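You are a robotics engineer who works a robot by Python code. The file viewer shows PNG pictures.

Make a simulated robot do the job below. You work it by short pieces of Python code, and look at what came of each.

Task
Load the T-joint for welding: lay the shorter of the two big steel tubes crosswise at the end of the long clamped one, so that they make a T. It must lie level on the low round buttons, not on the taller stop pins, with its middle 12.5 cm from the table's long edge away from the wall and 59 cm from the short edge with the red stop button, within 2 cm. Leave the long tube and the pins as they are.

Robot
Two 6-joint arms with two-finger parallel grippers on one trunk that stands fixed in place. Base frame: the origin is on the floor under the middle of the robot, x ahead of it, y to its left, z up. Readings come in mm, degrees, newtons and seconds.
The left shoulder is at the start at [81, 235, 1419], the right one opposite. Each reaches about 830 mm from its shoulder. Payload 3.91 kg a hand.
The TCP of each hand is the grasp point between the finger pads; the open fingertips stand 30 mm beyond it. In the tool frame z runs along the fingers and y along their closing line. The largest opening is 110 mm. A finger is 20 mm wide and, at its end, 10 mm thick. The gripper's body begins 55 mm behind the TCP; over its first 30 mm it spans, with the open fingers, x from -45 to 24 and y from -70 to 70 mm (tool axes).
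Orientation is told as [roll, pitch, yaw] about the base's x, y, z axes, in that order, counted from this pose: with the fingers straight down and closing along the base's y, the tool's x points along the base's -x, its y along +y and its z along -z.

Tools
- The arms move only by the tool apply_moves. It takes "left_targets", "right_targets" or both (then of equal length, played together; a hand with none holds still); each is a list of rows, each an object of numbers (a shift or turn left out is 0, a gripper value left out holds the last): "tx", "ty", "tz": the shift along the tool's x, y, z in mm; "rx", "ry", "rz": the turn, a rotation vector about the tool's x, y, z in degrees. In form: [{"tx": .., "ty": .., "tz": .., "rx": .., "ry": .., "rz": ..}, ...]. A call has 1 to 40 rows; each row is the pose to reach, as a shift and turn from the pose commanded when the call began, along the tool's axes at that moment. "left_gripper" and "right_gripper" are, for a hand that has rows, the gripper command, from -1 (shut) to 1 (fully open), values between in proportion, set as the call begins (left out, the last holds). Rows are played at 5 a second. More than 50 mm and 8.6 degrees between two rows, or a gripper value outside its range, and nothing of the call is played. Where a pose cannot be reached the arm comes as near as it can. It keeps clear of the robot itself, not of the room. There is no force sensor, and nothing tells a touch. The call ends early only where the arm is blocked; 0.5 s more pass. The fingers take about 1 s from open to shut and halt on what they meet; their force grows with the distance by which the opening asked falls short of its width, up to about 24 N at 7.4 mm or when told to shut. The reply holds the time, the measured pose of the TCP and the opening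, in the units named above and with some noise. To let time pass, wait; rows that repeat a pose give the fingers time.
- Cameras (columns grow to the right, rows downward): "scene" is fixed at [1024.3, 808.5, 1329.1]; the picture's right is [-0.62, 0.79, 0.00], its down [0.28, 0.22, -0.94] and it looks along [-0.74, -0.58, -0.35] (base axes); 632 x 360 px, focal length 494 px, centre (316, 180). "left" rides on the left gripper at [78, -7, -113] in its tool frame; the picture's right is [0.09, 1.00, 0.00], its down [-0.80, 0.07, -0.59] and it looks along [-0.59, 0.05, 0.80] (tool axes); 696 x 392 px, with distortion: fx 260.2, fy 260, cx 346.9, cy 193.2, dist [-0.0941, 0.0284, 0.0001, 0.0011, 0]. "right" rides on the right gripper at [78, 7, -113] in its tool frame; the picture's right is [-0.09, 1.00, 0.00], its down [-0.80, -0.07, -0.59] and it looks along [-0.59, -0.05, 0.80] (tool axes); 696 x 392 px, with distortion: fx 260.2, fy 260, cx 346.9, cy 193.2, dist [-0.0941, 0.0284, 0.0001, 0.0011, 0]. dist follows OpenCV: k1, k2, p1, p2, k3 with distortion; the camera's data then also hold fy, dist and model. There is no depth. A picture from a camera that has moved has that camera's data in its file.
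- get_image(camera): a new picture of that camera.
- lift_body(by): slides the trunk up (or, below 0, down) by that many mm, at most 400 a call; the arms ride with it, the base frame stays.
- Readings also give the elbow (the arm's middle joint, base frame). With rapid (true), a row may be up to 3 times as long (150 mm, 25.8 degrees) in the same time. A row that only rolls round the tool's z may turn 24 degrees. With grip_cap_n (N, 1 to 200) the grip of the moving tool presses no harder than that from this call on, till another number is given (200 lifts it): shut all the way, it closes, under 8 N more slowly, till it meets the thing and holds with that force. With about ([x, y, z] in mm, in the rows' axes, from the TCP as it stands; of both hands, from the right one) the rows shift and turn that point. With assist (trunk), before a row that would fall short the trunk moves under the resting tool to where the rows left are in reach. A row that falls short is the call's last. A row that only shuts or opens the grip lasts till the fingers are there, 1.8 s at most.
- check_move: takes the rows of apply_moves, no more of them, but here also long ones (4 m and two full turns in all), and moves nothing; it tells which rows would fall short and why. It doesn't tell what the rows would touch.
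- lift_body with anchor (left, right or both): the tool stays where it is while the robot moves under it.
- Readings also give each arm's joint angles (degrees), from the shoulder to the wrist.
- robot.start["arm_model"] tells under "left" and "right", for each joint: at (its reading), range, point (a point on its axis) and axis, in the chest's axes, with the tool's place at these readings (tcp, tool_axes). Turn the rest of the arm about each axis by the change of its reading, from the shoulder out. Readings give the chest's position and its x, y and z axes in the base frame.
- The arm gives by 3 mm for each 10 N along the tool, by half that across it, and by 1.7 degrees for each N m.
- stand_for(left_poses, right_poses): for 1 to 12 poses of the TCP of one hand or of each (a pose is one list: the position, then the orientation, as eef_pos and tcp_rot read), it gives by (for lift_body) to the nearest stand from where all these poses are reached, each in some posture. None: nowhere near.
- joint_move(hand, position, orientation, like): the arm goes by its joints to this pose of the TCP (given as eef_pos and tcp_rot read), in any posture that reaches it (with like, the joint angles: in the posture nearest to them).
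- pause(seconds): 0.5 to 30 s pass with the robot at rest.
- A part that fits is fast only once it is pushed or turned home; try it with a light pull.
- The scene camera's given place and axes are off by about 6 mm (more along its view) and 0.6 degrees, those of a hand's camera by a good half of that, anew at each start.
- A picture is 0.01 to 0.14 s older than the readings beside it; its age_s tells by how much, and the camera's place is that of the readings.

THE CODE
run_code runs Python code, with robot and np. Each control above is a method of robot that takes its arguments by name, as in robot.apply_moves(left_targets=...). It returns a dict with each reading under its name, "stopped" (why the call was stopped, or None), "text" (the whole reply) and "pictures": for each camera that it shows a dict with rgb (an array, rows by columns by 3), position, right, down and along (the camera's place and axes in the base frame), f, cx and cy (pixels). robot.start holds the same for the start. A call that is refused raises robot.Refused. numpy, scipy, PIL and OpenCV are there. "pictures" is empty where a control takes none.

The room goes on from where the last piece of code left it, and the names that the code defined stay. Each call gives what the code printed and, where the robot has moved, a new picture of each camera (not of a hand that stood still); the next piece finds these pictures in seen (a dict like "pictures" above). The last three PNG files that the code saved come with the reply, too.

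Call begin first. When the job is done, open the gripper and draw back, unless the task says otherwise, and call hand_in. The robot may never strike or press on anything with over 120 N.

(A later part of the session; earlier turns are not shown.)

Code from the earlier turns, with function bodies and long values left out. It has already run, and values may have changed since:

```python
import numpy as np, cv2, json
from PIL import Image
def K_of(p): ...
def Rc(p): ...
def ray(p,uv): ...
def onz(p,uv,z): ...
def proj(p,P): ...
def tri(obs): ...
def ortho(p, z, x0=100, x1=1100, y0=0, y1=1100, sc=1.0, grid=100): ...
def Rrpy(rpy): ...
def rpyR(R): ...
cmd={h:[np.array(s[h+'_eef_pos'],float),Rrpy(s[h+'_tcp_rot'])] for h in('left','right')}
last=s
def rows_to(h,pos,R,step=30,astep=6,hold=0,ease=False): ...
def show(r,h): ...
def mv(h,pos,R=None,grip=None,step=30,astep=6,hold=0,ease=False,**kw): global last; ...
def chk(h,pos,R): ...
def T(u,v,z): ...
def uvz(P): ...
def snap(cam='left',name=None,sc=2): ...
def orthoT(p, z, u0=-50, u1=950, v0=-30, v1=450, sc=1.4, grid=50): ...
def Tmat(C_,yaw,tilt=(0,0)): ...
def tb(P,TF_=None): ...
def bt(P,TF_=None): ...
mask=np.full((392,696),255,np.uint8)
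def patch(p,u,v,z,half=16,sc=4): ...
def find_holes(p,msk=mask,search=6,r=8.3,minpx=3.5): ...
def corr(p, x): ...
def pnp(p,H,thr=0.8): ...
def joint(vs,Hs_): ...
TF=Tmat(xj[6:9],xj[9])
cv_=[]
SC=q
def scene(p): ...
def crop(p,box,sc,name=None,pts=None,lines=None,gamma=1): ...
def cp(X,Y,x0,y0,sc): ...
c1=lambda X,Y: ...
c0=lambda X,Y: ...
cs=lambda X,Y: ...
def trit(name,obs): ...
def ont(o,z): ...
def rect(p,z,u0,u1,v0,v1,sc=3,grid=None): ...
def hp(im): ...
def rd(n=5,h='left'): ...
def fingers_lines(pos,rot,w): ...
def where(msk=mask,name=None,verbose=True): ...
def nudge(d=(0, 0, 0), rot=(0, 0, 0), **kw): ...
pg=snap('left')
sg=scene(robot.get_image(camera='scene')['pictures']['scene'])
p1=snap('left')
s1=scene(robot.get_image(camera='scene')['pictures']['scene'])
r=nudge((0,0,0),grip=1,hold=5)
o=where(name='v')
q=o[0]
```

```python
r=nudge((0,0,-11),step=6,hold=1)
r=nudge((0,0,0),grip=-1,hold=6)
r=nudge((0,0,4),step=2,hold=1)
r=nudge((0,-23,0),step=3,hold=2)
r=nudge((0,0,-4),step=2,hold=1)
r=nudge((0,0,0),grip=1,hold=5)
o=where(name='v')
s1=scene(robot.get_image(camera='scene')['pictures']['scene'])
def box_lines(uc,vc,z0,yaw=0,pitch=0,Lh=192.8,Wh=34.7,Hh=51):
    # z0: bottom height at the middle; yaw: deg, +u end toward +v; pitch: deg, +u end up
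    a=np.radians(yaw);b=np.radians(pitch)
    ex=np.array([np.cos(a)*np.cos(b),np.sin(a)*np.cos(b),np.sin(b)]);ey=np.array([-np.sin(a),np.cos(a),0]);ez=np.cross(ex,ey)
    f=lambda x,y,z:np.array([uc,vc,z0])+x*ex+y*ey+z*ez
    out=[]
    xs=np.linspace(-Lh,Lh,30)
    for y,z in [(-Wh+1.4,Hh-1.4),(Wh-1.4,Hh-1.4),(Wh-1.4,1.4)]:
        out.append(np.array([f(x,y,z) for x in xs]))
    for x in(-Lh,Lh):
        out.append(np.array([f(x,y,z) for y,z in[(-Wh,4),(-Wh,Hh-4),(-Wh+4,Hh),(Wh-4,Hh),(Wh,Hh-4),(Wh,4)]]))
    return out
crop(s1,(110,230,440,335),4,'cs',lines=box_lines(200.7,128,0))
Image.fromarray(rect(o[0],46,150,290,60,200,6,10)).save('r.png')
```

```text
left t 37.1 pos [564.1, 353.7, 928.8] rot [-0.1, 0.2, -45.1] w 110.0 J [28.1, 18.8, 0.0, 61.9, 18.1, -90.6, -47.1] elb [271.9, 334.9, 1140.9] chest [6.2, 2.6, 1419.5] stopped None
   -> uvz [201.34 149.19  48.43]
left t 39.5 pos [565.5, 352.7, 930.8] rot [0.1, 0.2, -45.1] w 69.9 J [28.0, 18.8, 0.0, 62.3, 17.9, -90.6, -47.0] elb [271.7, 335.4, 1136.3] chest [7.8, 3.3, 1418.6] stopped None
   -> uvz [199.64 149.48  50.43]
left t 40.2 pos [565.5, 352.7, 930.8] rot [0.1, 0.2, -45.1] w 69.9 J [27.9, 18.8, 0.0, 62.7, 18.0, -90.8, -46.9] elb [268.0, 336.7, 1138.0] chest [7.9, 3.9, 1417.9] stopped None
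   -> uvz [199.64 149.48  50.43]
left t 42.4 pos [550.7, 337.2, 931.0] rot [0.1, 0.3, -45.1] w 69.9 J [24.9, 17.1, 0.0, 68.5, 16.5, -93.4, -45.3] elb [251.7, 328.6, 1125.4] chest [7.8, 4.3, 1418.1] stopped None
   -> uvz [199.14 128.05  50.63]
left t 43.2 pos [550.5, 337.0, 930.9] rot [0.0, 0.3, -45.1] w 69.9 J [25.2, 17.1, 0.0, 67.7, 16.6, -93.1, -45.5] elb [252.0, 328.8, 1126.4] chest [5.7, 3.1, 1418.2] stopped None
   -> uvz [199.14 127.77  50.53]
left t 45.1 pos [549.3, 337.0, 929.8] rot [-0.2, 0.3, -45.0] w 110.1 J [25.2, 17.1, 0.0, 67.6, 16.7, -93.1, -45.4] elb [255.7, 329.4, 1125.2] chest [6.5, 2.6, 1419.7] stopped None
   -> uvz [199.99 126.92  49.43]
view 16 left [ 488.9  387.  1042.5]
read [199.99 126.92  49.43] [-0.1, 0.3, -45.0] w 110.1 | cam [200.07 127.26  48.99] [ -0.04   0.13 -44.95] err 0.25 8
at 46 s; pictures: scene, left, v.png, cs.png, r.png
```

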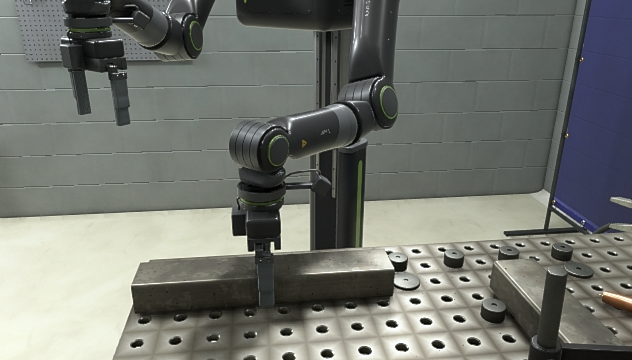

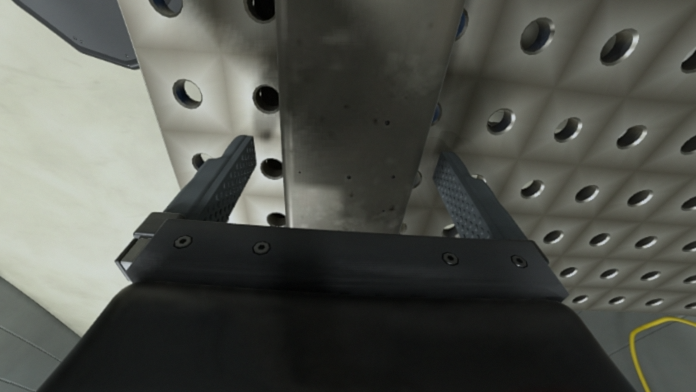

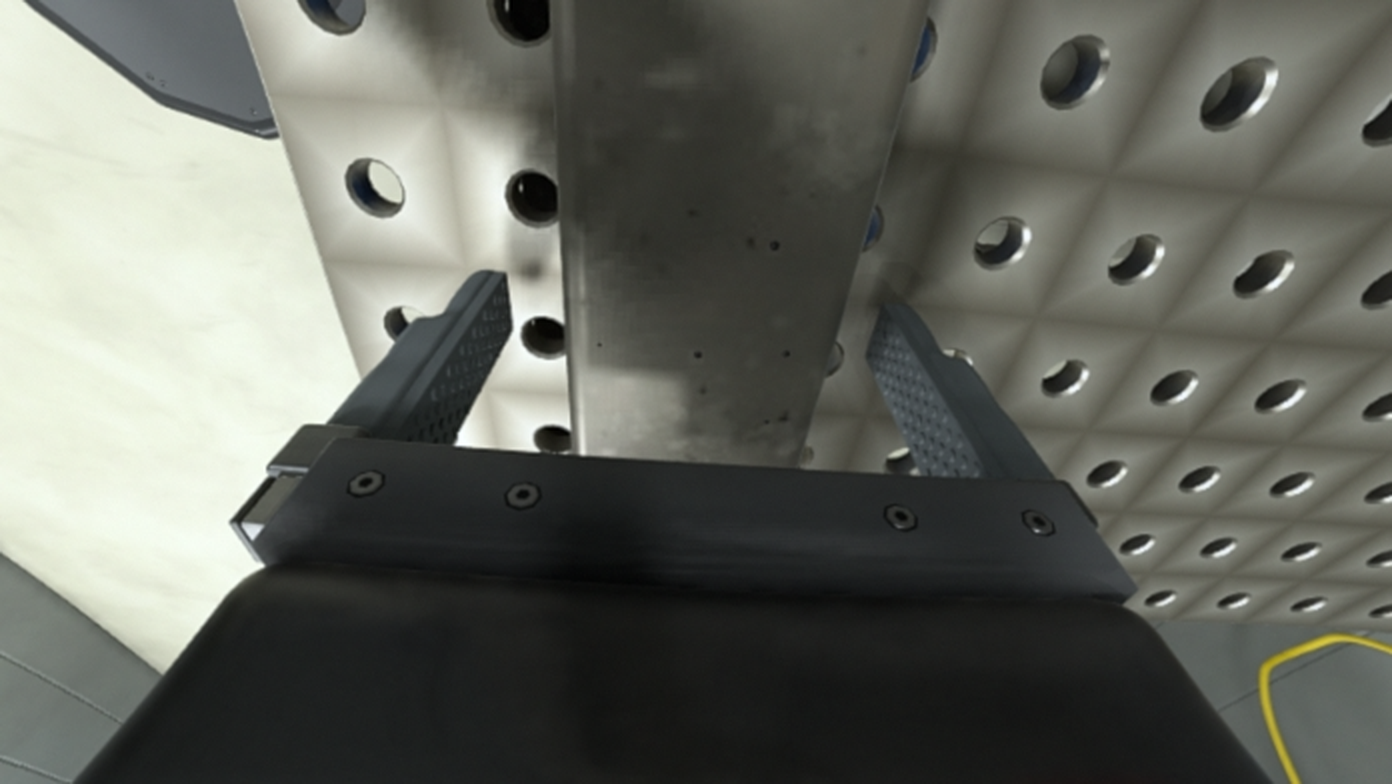

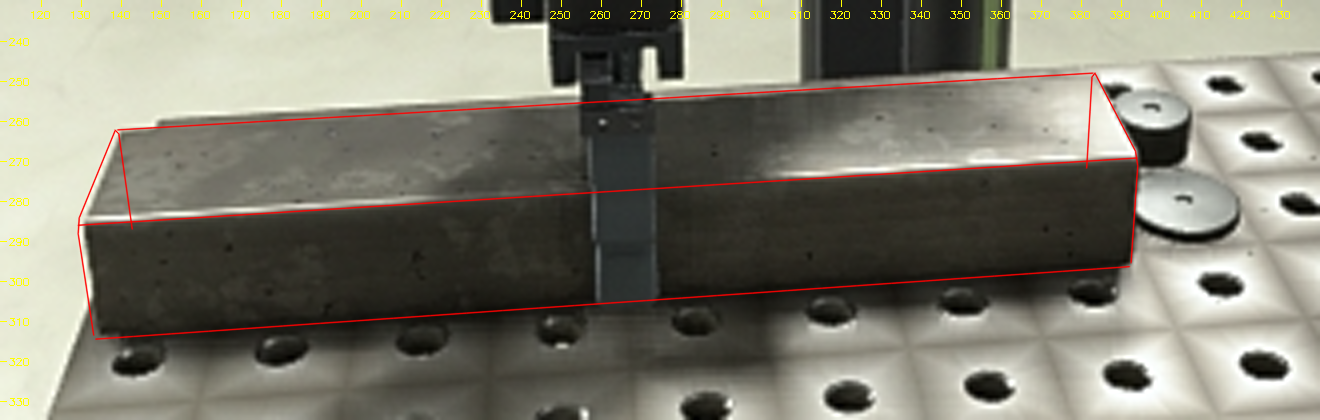

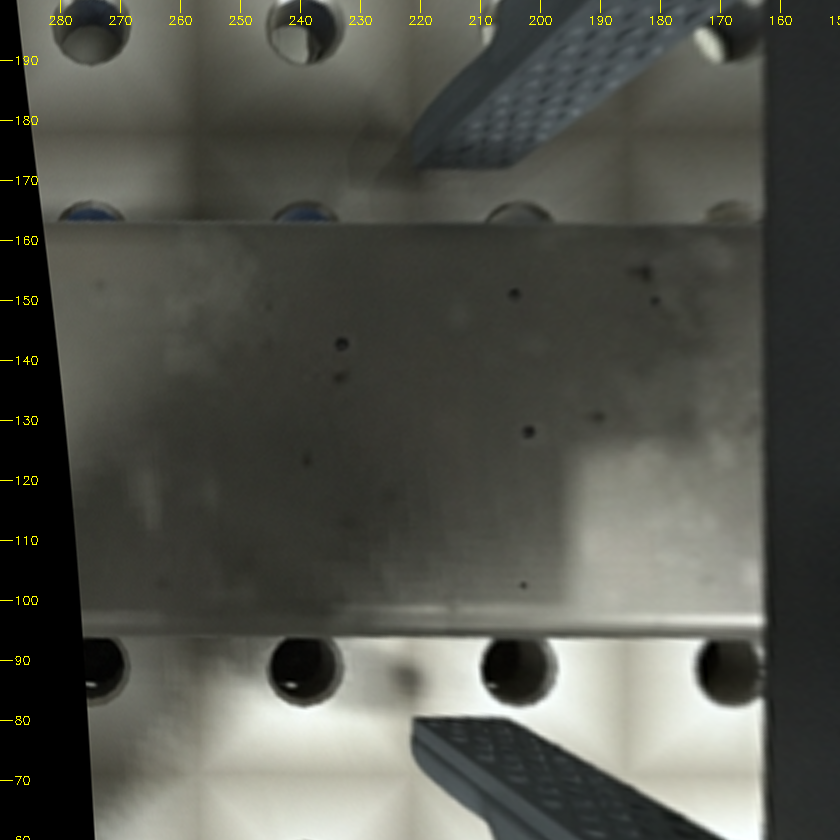

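```python
r=nudge((0,0,8),step=8)
r=nudge((165,0.5,0),step=20,hold=2)
r=nudge((0,0,-8.5),step=5,hold=2)
o=where()
r=nudge((0,0,0),grip=-1,hold=6)
pg=snap('left'); sg=scene(robot.get_image(camera='scene')['pictures']['scene'])
r=nudge((0,0,15),step=2.5,hold=3)
p1=snap('left'); s1=scene(robot.get_image(camera='scene')['pictures']['scene'])
Image.fromarray(np.vstack([crop(sg,(110,225,440,330),4),crop(s1,(110,225,440,330),4)])).save('cs.png')
Image.fromarray(np.hstack([crop(pg,(230,0,480,240),3,gamma=.7),crop(p1,(230,0,480,240),3,gamma=.7)])).save('cl.png')
```

```text
left t 46.3 pos [549.8, 336.7, 938.0] rot [-0.1, 0.2, -45.0] w 110.1 J [25.3, 17.4, 0.0, 69.1, 17.0, -94.5, -45.1] elb [253.7, 325.4, 1126.3] chest [6.5, 2.6, 1419.7] stopped None
   -> uvz [199.42 127.06  57.63]
left t 48.7 pos [433.5, 456.1, 937.1] rot [-0.2, 0.3, -45.0] w 110.1 J [6.6, 34.9, 0.0, 84.6, 34.5, -92.1, -46.6] elb [139.4, 435.7, 1136.7] chest [6.4, 3.5, 1419.2] stopped None
   -> uvz [366.09 129.21  56.73]
left t 49.5 pos [433.8, 453.8, 930.1] rot [-0.2, 0.2, -45.0] w 110.1 J [6.6, 34.1, 0.0, 83.5, 33.8, -91.1, -47.1] elb [138.3, 430.6, 1136.5] chest [6.1, 3.7, 1419.2] stopped None
   -> uvz [364.25 127.79  49.73]
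view 17 left [ 372.8  504.5 1043.6]
read [364.39 127.93  49.93] [-0.2, 0.3, -45.0] w 110.1 | cam [364.93 126.95  49.77] [ -0.27   0.44 -45.15] err 0.67 11
left t 52.6 pos [433.7, 454.1, 930.0] rot [0.0, 0.1, -45.3] w 69.9 J [6.5, 34.1, 0.0, 83.7, 33.7, -90.9, -47.1] elb [137.8, 429.0, 1130.5] chest [6.5, 3.9, 1419.2] stopped None
   -> uvz [364.53 127.93  49.63]
view 18 left [ 373.1  504.9 1042.6]
left t 54.5 pos [433.1, 454.4, 943.9] rot [0.0, 0.5, -45.2] w 69.9 J [6.4, 35.2, 0.0, 86.5, 34.5, -93.4, -45.6] elb [137.4, 433.1, 1138.2] chest [7.9, 4.2, 1418.9] stopped None
   -> uvz [365.17 127.72  63.53]
view 19 left [ 373.3  504.3 1056.8]
at 55 s; pictures: scene, left, cs.png, cl.png
```

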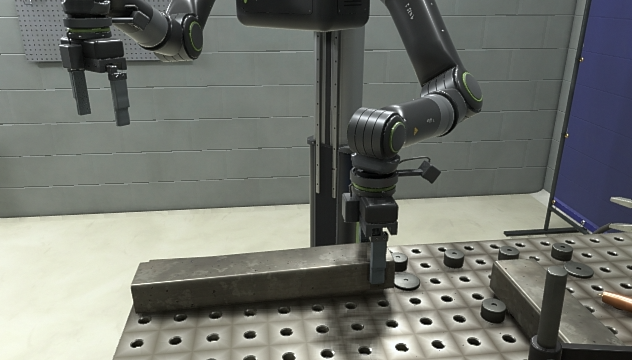

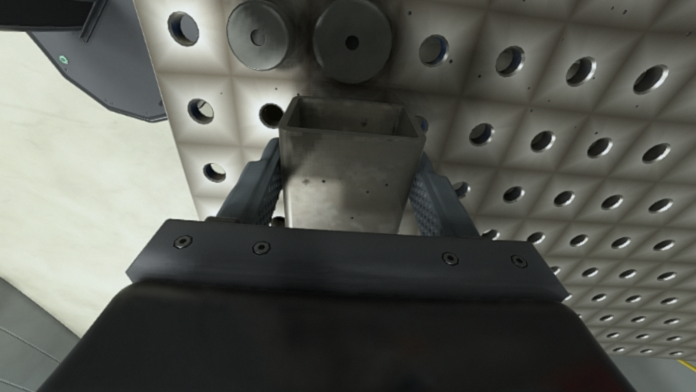

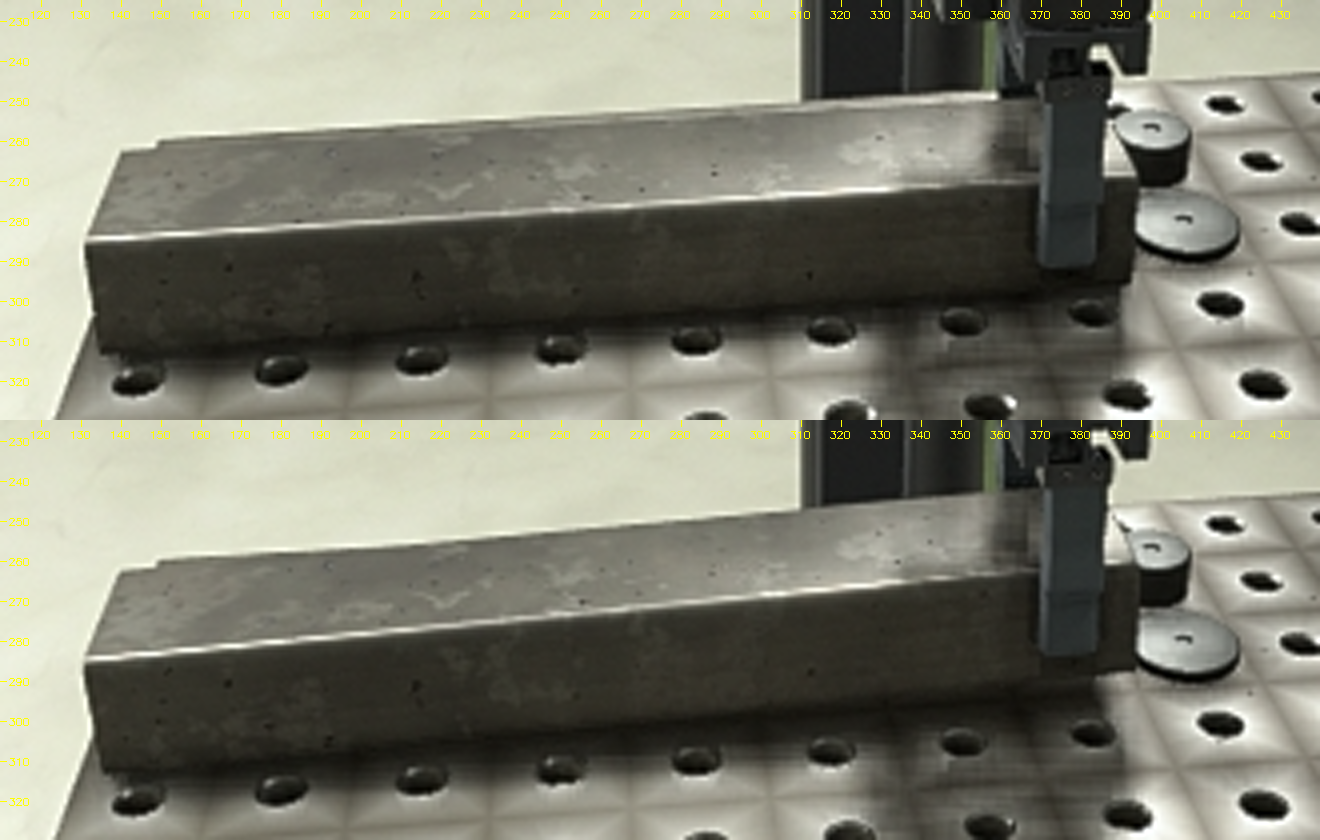

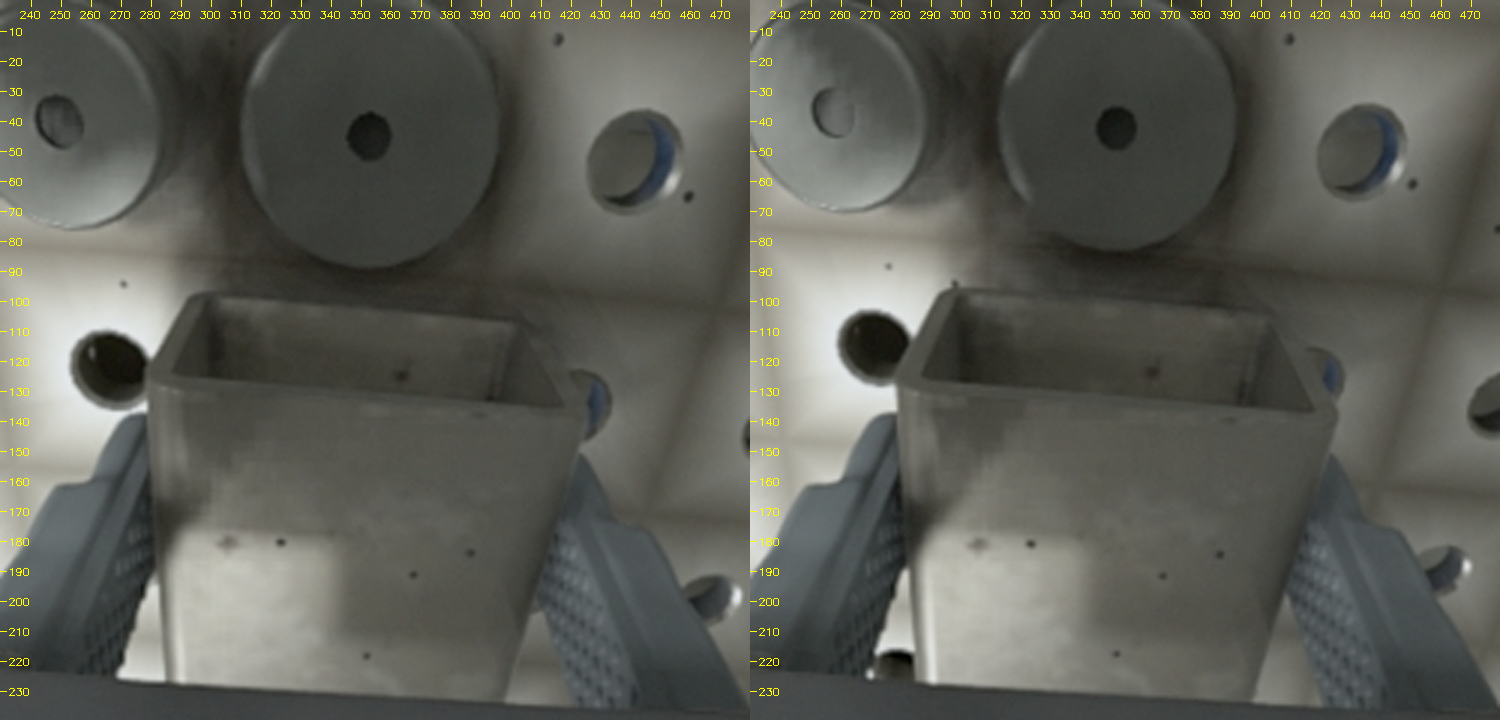

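```python
maskG=np.full((392,696),255,np.uint8)
cv2.fillPoly(maskG,[np.array([(0,392),(60,330),(120,272),(160,215),(212,212),(245,155),(268,130),(285,88),(415,95),(432,135),(465,190),(485,232),(535,236),(575,295),(640,392)])],0)
_fh=find_holes
occ={(425,75),(525,75),(625,75),(725,75),(425,125),(725,125),(525,225)}
def find_holes(p,msk=mask,search=6,r=8.3,minpx=3.5):
    H=_fh(p,msk,search,r,minpx)
    keep=[not((int(h[0]),int(h[1])) in occ or h[1]==125 or (540<h[0]<630 and h[1]>160)) and max(abs(h[2]),abs(h[3]))<search-0.1 for h in H]
    return H[np.array(keep)]
r=nudge((60,0,0),step=5,hold=2,ease=False)
o=where(maskG)
r=nudge((70,0,0),step=5,hold=2)
o=where(maskG,name='v')
s1=scene(robot.get_image(camera='scene')['pictures']['scene'])
crop(s1,(200,215,600,330),3,'cs')
Image.fromarray(np.hstack([rect(o[0],z,480,590,50,200,6,10) for z in (21,60)])).save('r.png')
```

```text
left t 57.4 pos [390.2, 496.5, 944.2] rot [0.0, 0.0, -45.1] w 69.9 J [-0.7, 42.8, 0.0, 88.5, 42.7, -87.8, -46.3] elb [95.2, 472.1, 1163.3] chest [7.4, 4.4, 1418.5] stopped None
   -> uvz [425.27 127.14  63.83]
view 20 left [ 330.2  546.4 1057.7]
read [425.27 127.42  64.03] [0.0, -0.1, -45.2] w 69.9 | cam [425.99 127.12  63.73] [ -0.18  -0.05 -45.24] err 0.63 18
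left t 61.2 pos [342.9, 545.4, 943.5] rot [0.0, -0.2, -45.3] w 69.9 J [-8.6, 51.0, 0.0, 87.9, 51.4, -79.9, -49.1] elb [54.9, 506.1, 1198.3] chest [7.4, 4.6, 1418.5] stopped None
   -> uvz [493.29 128.25  63.13]
view 21 left [ 281.9  595.8 1056.4]
read [493.29 128.25  63.03] [0.0, -0.2, -45.3] w 69.9 | cam [494.16 128.3   64.4 ] [ -0.19  -0.34 -45.39] err 0.12 8
at 62 s; pictures: scene, left, v.png, cs.png, r.png
```

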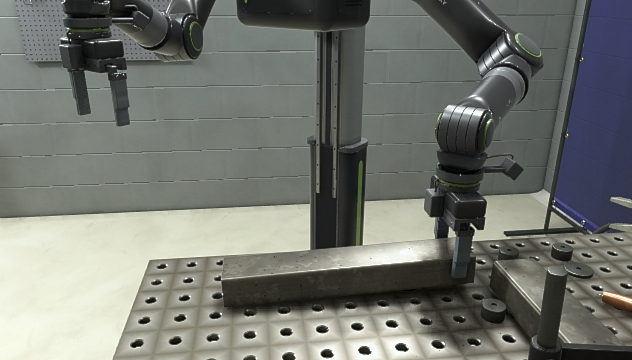

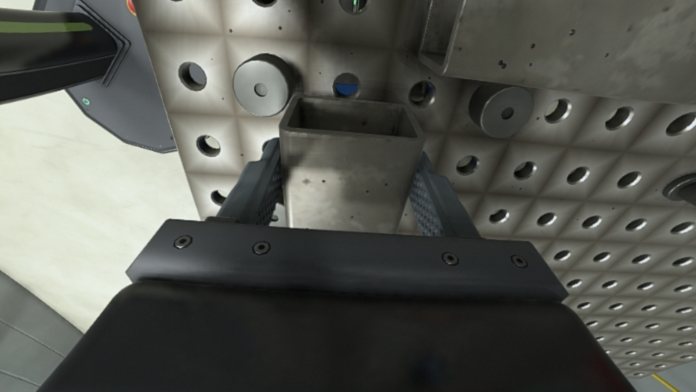

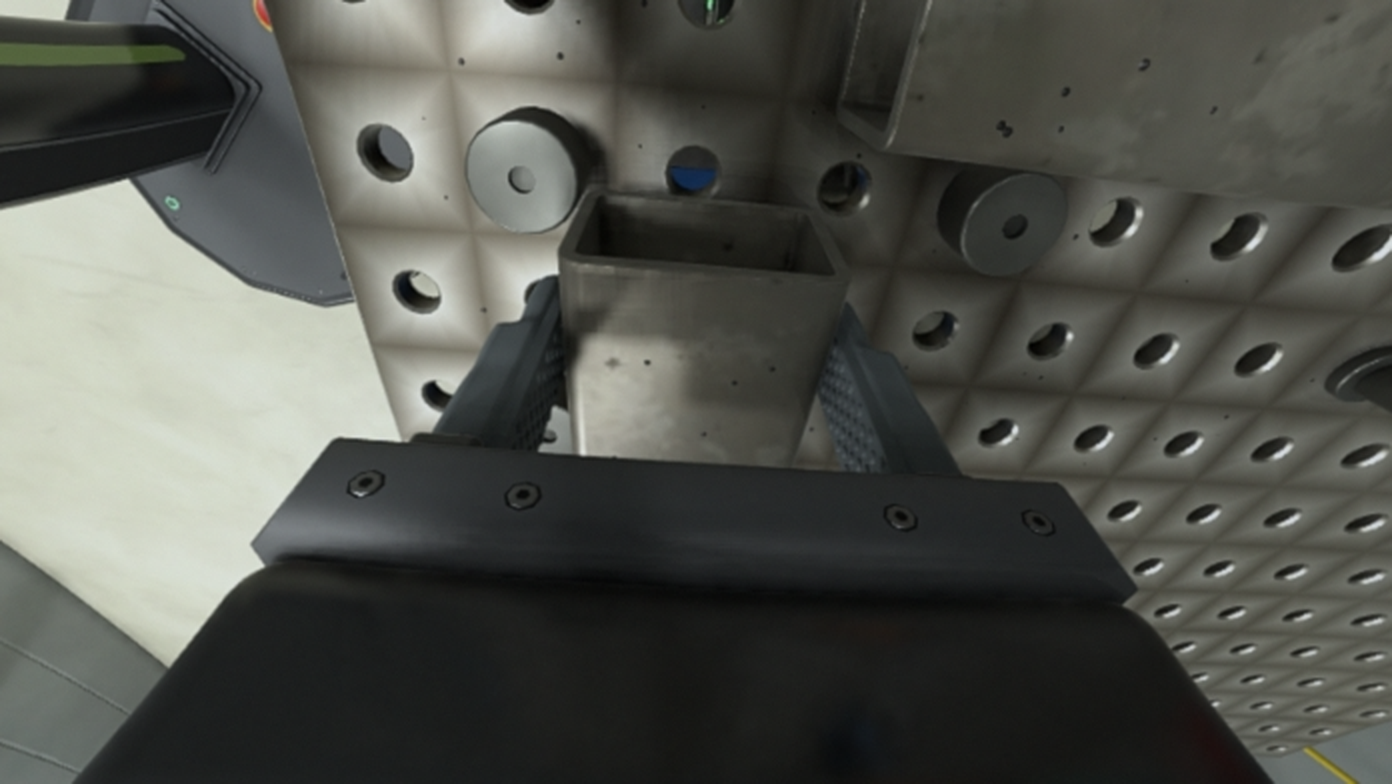

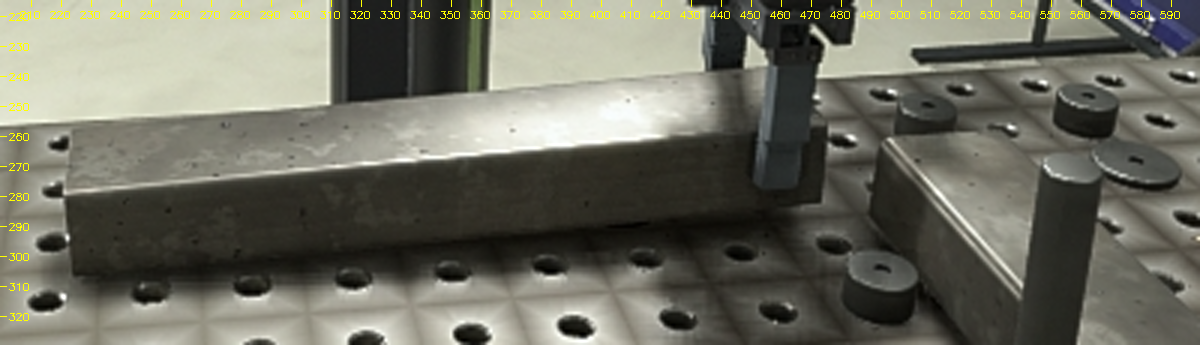

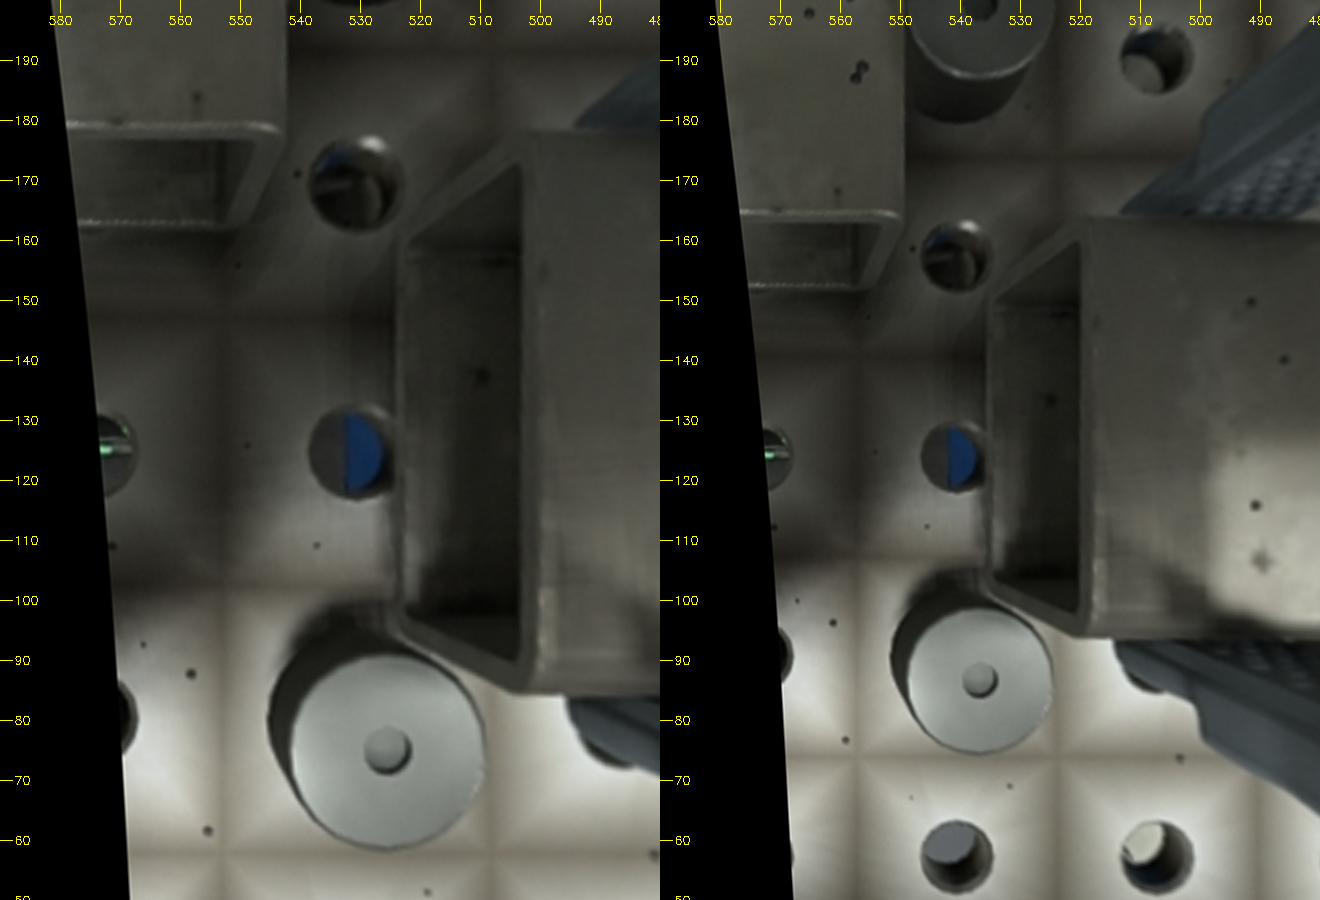

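```python
r=nudge((6,-1.0,0),step=3,hold=1)
r=nudge((28,0,0),step=3,hold=2)
o=where(maskG,name='v')
Image.fromarray(np.hstack([rect(o[0],z,505,615,50,200,6,10) for z in (21,58)])).save('r.png')
```

```text
left t 62.9 pos [339.5, 550.4, 943.9] rot [0.0, -0.3, -45.1] w 69.9 J [-9.5, 51.8, 0.0, 87.8, 52.3, -79.0, -49.4] elb [51.0, 510.2, 1206.3] chest [7.3, 4.6, 1418.5] stopped None
   -> uvz [499.23 129.38  63.53]
left t 65.4 pos [318.3, 571.3, 944.1] rot [0.0, -0.2, -45.1] w 69.9 J [-12.7, 54.8, 0.0, 86.7, 55.8, -75.4, -51.2] elb [37.8, 519.0, 1221.5] chest [6.6, 6.1, 1419.2] stopped None
   -> uvz [529.   129.16  63.73]
view 22 left [ 257.3  621.1 1056.5]
read [529.   129.16  63.83] [0.0, -0.2, -45.1] w 69.9 | cam [530.86 128.07  64.22] [ -0.1   -0.78 -45.18] err 0.2 6
at 66 s; pictures: scene, left, v.png, r.png
```

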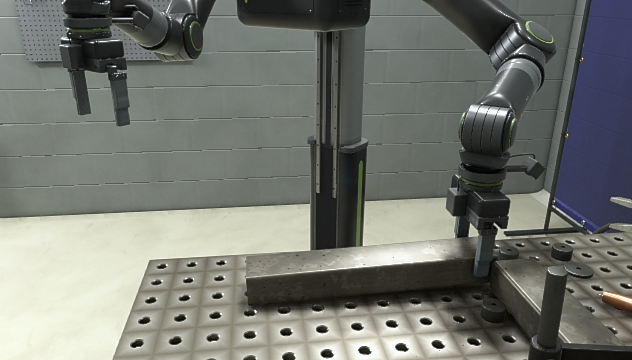

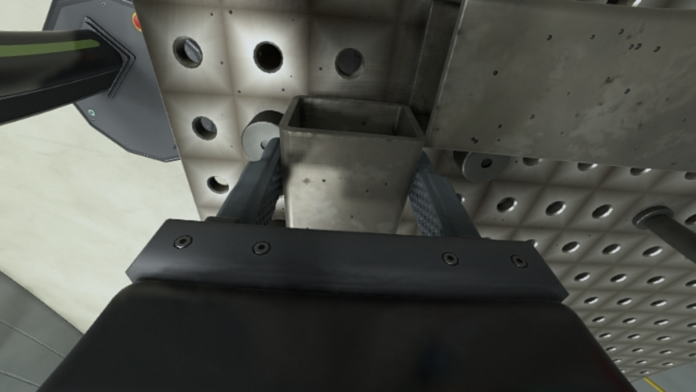

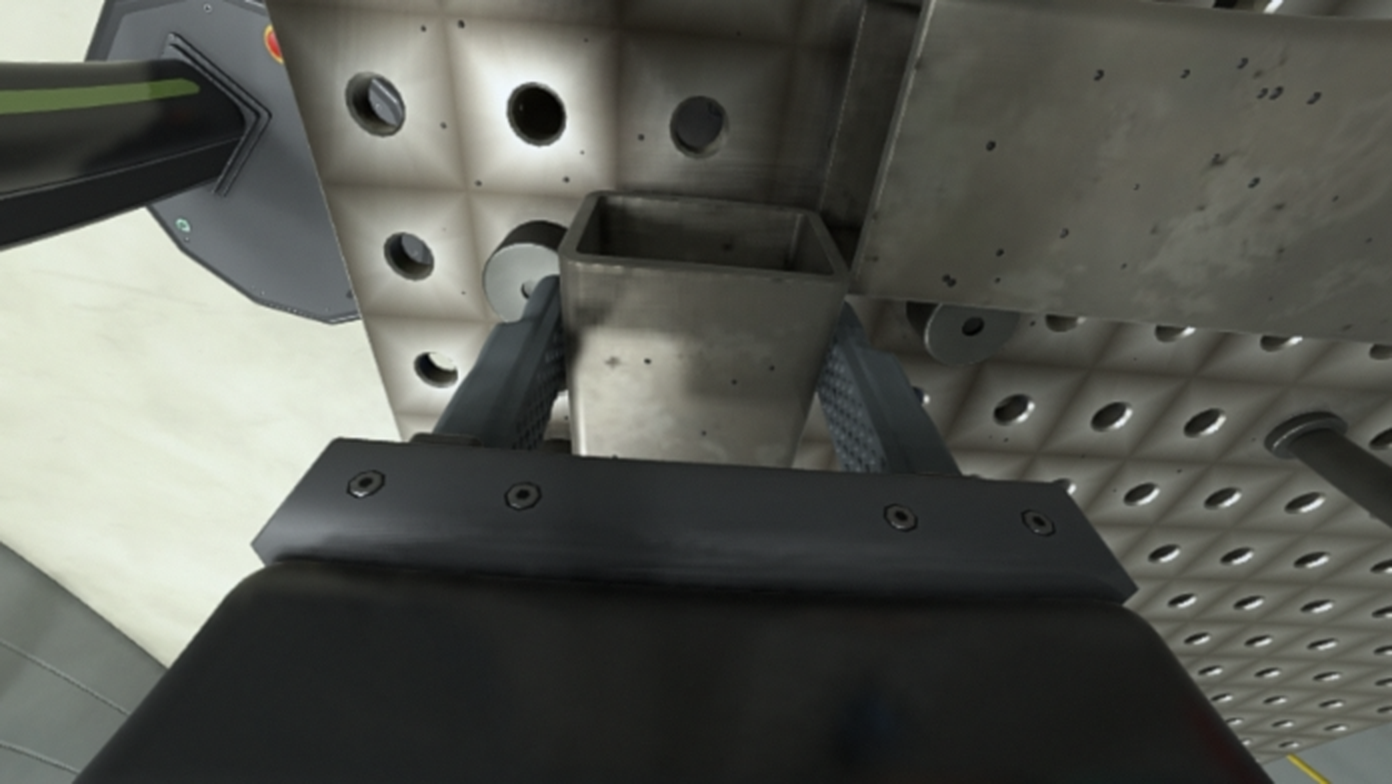

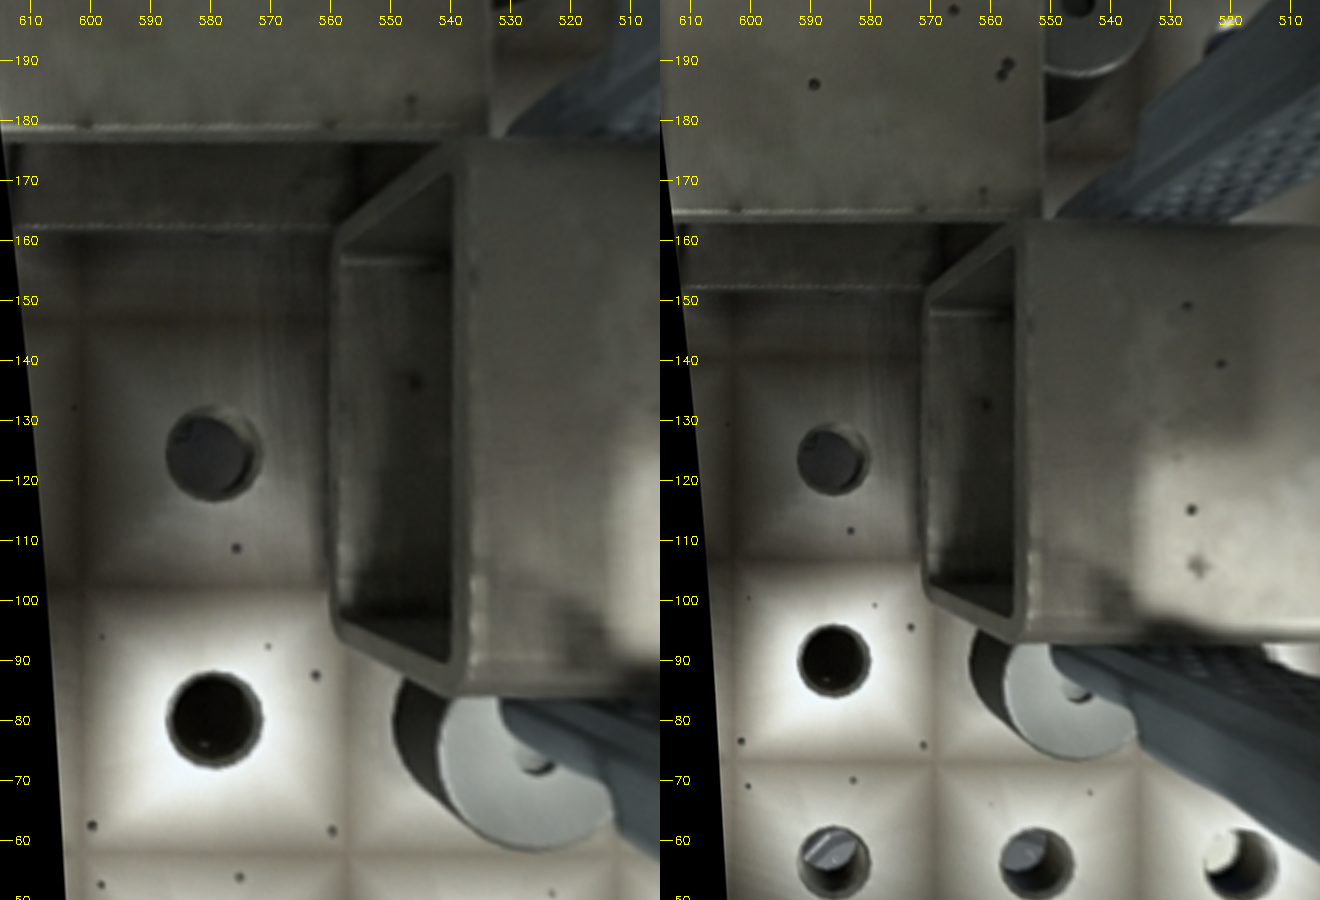

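```python
r=nudge((0,0,-6),step=1.5,hold=2)
G90=2*90/110-1
r=nudge((0,0,0),grip=G90,hold=5)
s1=scene(robot.get_image(camera='scene')['pictures']['scene'])
crop(s1,(200,215,600,330),3,'cs')
trit('torch tip',[(cv_[2],(522,173)),(cv_[3],(615,180)),(cv_[1],(429,180)),(SC,(603,295))])
trit('nozzle back',[(cv_[2],(540.5,216)),(cv_[3],(626,222))])
trit('neck',[(cv_[2],(549,236)),(cv_[3],(636,238))])
```

```text
left t 67.2 pos [316.9, 569.5, 940.5] rot [-0.1, -0.3, -45.1] w 69.9 J [-12.5, 54.3, 0.0, 86.1, 55.4, -75.3, -51.6] elb [38.8, 519.6, 1213.4] chest [5.3, 5.8, 1420.2] stopped None
   -> uvz [528.72 126.9   60.13]
left t 69.0 pos [316.7, 568.6, 938.8] rot [0.0, 0.3, -45.1] w 89.6 J [-12.0, 53.7, 0.0, 85.4, 54.5, -75.6, -51.9] elb [37.0, 516.1, 1214.5] chest [5.1, 4.1, 1418.2] stopped None
   -> uvz [528.22 126.12  58.43]
torch tip [707.57 211.05  12.41] [[np.float64(-0.4), np.float64(-0.4)], [np.float64(-1.0), np.float64(0.6)], [np.float64(1.1), np.float64(0.1)], [np.float64(-0.3), np.float64(-0.4)]]
nozzle back [757.92 270.83  13.25] [[np.float64(0.0), np.float64(0.2)], [np.float64(0.1), np.float64(-0.2)]]
neck [767.02 290.81  28.75] [[np.float64(-0.1), np.float64(-1.6)], [np.float64(0.2), np.float64(1.5)]]
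at 69 s; pictures: scene, left, cs.png
```

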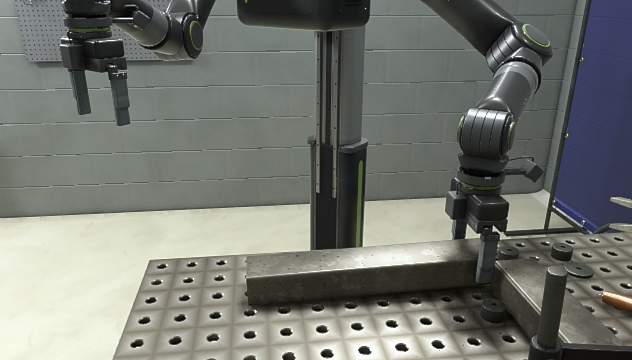

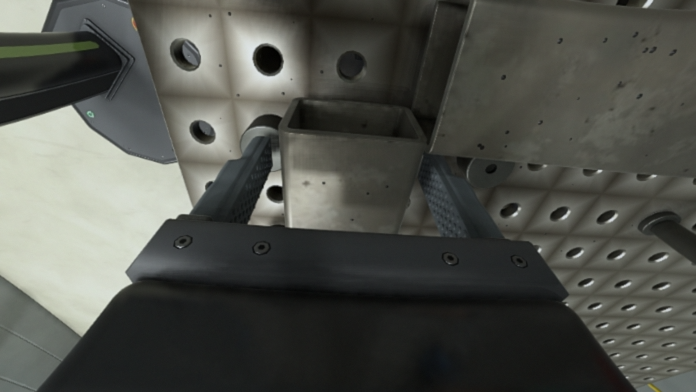

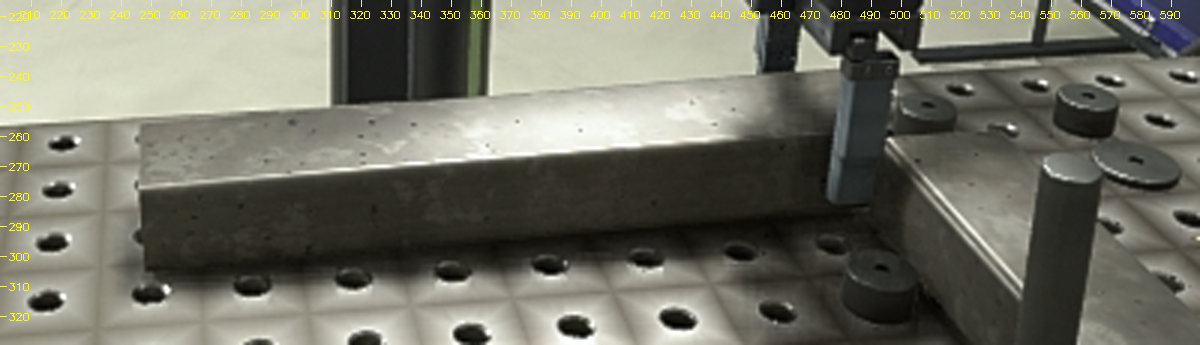

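```python
r=nudge((-3,0,45),step=12,hold=1)
r=nudge((-320,1.5,0),grip=1,step=30,hold=3)
o=where(name='v')
Image.fromarray(rect(o[0],48,130,320,60,200,6,10)).save('r.png')
```

```text
left t 70.9 pos [319.3, 568.2, 984.8] rot [0.0, 0.3, -45.1] w 89.6 J [-14.1, 60.5, 0.0, 92.0, 60.2, -77.3, -46.8] elb [36.8, 539.4, 1251.5] chest [5.1, 4.2, 1418.2] stopped None
   -> uvz [526.1  127.68 104.43]
left t 73.8 pos [548.5, 344.1, 983.0] rot [-0.1, 0.3, -45.1] w 110.0 J [25.7, 19.9, 0.0, 76.4, 19.6, -102.1, -43.4] elb [252.8, 345.7, 1132.0] chest [6.1, 2.6, 1418.6] stopped None
   -> uvz [205.57 131.37 102.63]
view 23 left [ 488.7  393.6 1095.8]
read [204.94 131.3  102.53] [-0.1, 0.3, -45.1] w 110.0 | cam [205.15 130.89 101.91] [ -0.1    0.2  -45.15] err 0.25 16
at 74 s; pictures: scene, left, v.png, r.png
```

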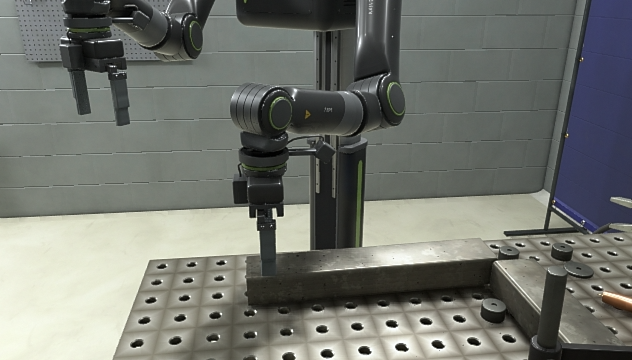

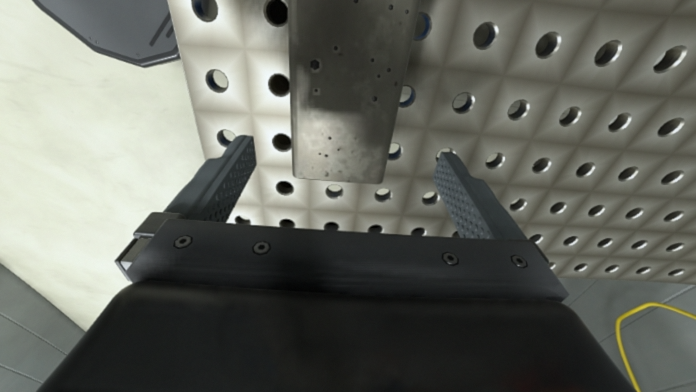

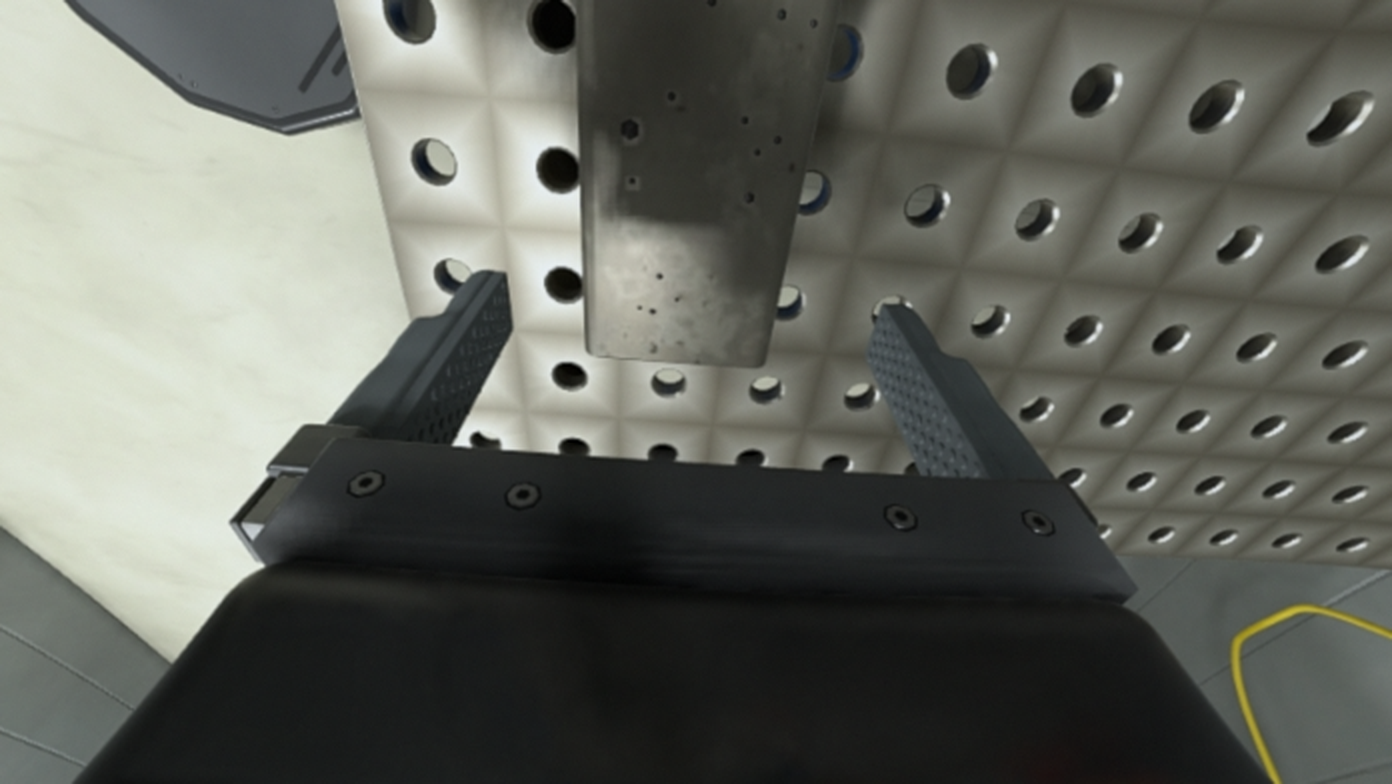

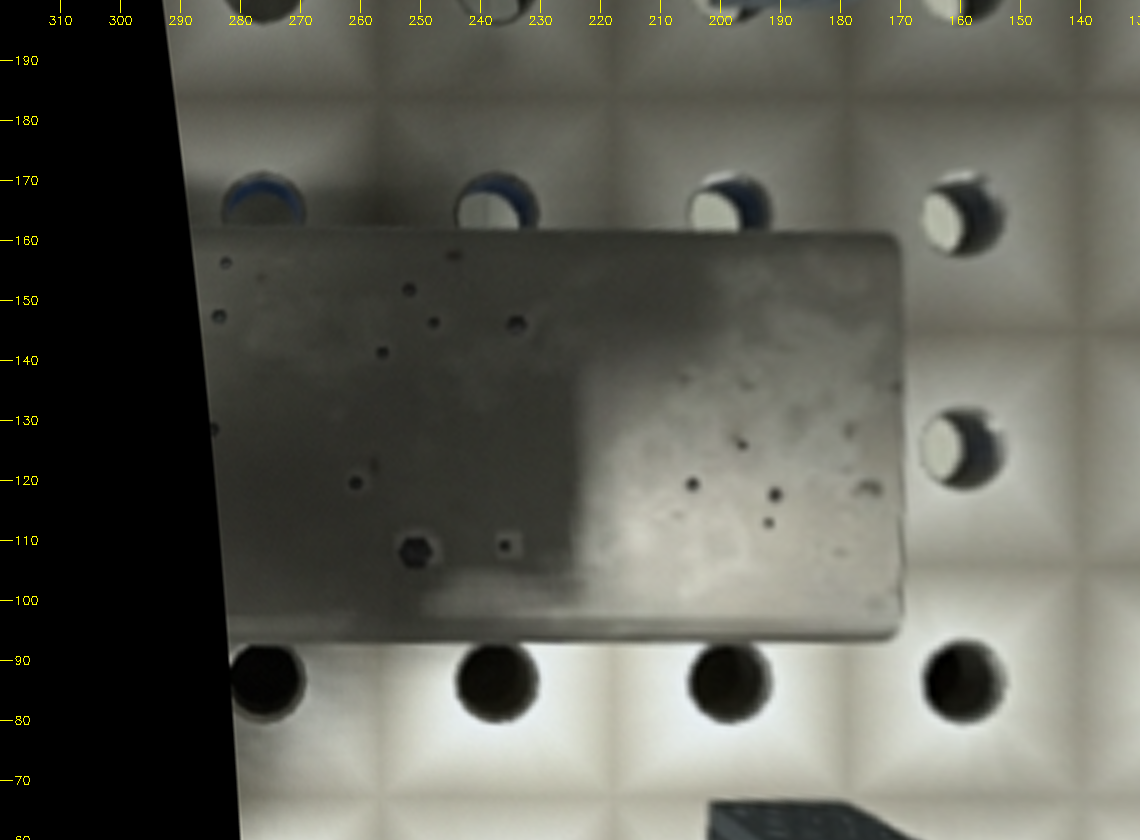

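```python
def path(pts,step=4,hold=2,**kw):
    # pts: waypoints as offsets (u,v,z) from the present command
    global last
    M=TF[1]; p0,Ra=cmd['left']; rows=[]; prev=np.zeros(3)
    for w in pts:
        w=np.array(w,float); n=int(max(1,np.ceil(np.linalg.norm(w-prev)/step)))
        for i in range(1,n+1):
            d=Ra.T@(M@(prev+(w-prev)*i/n)); rows.append(dict(tx=float(d[0]),ty=float(d[1]),tz=float(d[2])))
        prev=w
    rows+=[rows[-1]]*hold
    assert len(rows)<=40,len(rows)
    r=robot.apply_moves(left_targets=rows,**kw); last=r
    show(r,'left'); print('   -> uvz',bt(r['left_eef_pos']))
    if r['stopped']:
        print(r['text']); cmd['left']=[np.array(r['left_eef_pos'],float),Rrpy(r['left_tcp_rot'])]
    else: cmd['left'][0]=p0+M@prev
    return r
r=nudge((0,-4,-20),step=10)
r=nudge((0,0,-34),step=10,hold=3)
dv=127.0-bt(r['left_eef_pos'])[1]
if abs(dv)>0.8: r=nudge((0,dv,0),hold=2)
r=nudge((0,0,0),grip=-1,hold=6)
pg=snap('left')
r=path([(20,0,0.5),(40,0,5.5),(70,0,5.5)])
p1=snap('left'); s1=scene(robot.get_image(camera='scene')['pictures']['scene'])
crop(s1,(240,215,630,330),3,'cs')
Image.fromarray(np.hstack([crop(pg,(230,0,480,240),3,gamma=.7),crop(p1,(230,0,480,240),3,gamma=.7)])).save('cl.png')
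```

```text
left t 75.2 pos [544.2, 338.9, 963.4] rot [-0.2, 0.4, -45.1] w 110.0 J [24.6, 18.7, 0.0, 74.8, 18.4, -99.5, -43.9] elb [249.6, 336.2, 1128.3] chest [6.3, 2.2, 1420.3] stopped None
   -> uvz [204.93 124.65  83.03]
left t 76.7 pos [543.1, 337.9, 929.0] rot [-0.1, 0.3, -45.1] w 110.0 J [24.2, 17.5, 0.0, 69.0, 17.1, -93.4, -45.4] elb [250.4, 328.2, 1123.5] chest [6.1, 2.2, 1420.3] stopped None
   -> uvz [205.01 123.17  48.63]
left t 77.4 pos [546.4, 342.3, 930.3] rot [-0.1, 0.3, -45.1] w 110.0 J [24.8, 17.8, 0.0, 68.0, 17.3, -93.0, -45.7] elb [252.0, 329.1, 1126.7] chest [6.4, 2.3, 1420.3] stopped None
   -> uvz [205.78 128.61  49.93]
left t 79.8 pos [545.7, 341.5, 930.1] rot [0.0, 0.3, -45.0] w 70.1 J [24.7, 17.7, 0.0, 68.0, 17.3, -92.9, -45.6] elb [254.2, 330.2, 1125.6] chest [6.5, 2.1, 1418.8] stopped None
   -> uvz [205.71 127.55  49.73]
view 24 left [ 485.6  392.1 1042.8]
left t 84.4 pos [500.6, 389.4, 936.2] rot [0.0, -0.9, -44.8] w 70.1 J [16.5, 24.9, 0.0, 77.9, 25.1, -94.0, -45.9] elb [202.2, 375.4, 1120.6] chest [7.7, 1.3, 1419.6] stopped None
   -> uvz [271.47 129.52  55.83]
view 25 left [ 437.9  441.  1047.7]
at 84 s; pictures: scene, left, cs.png, cl.png
```

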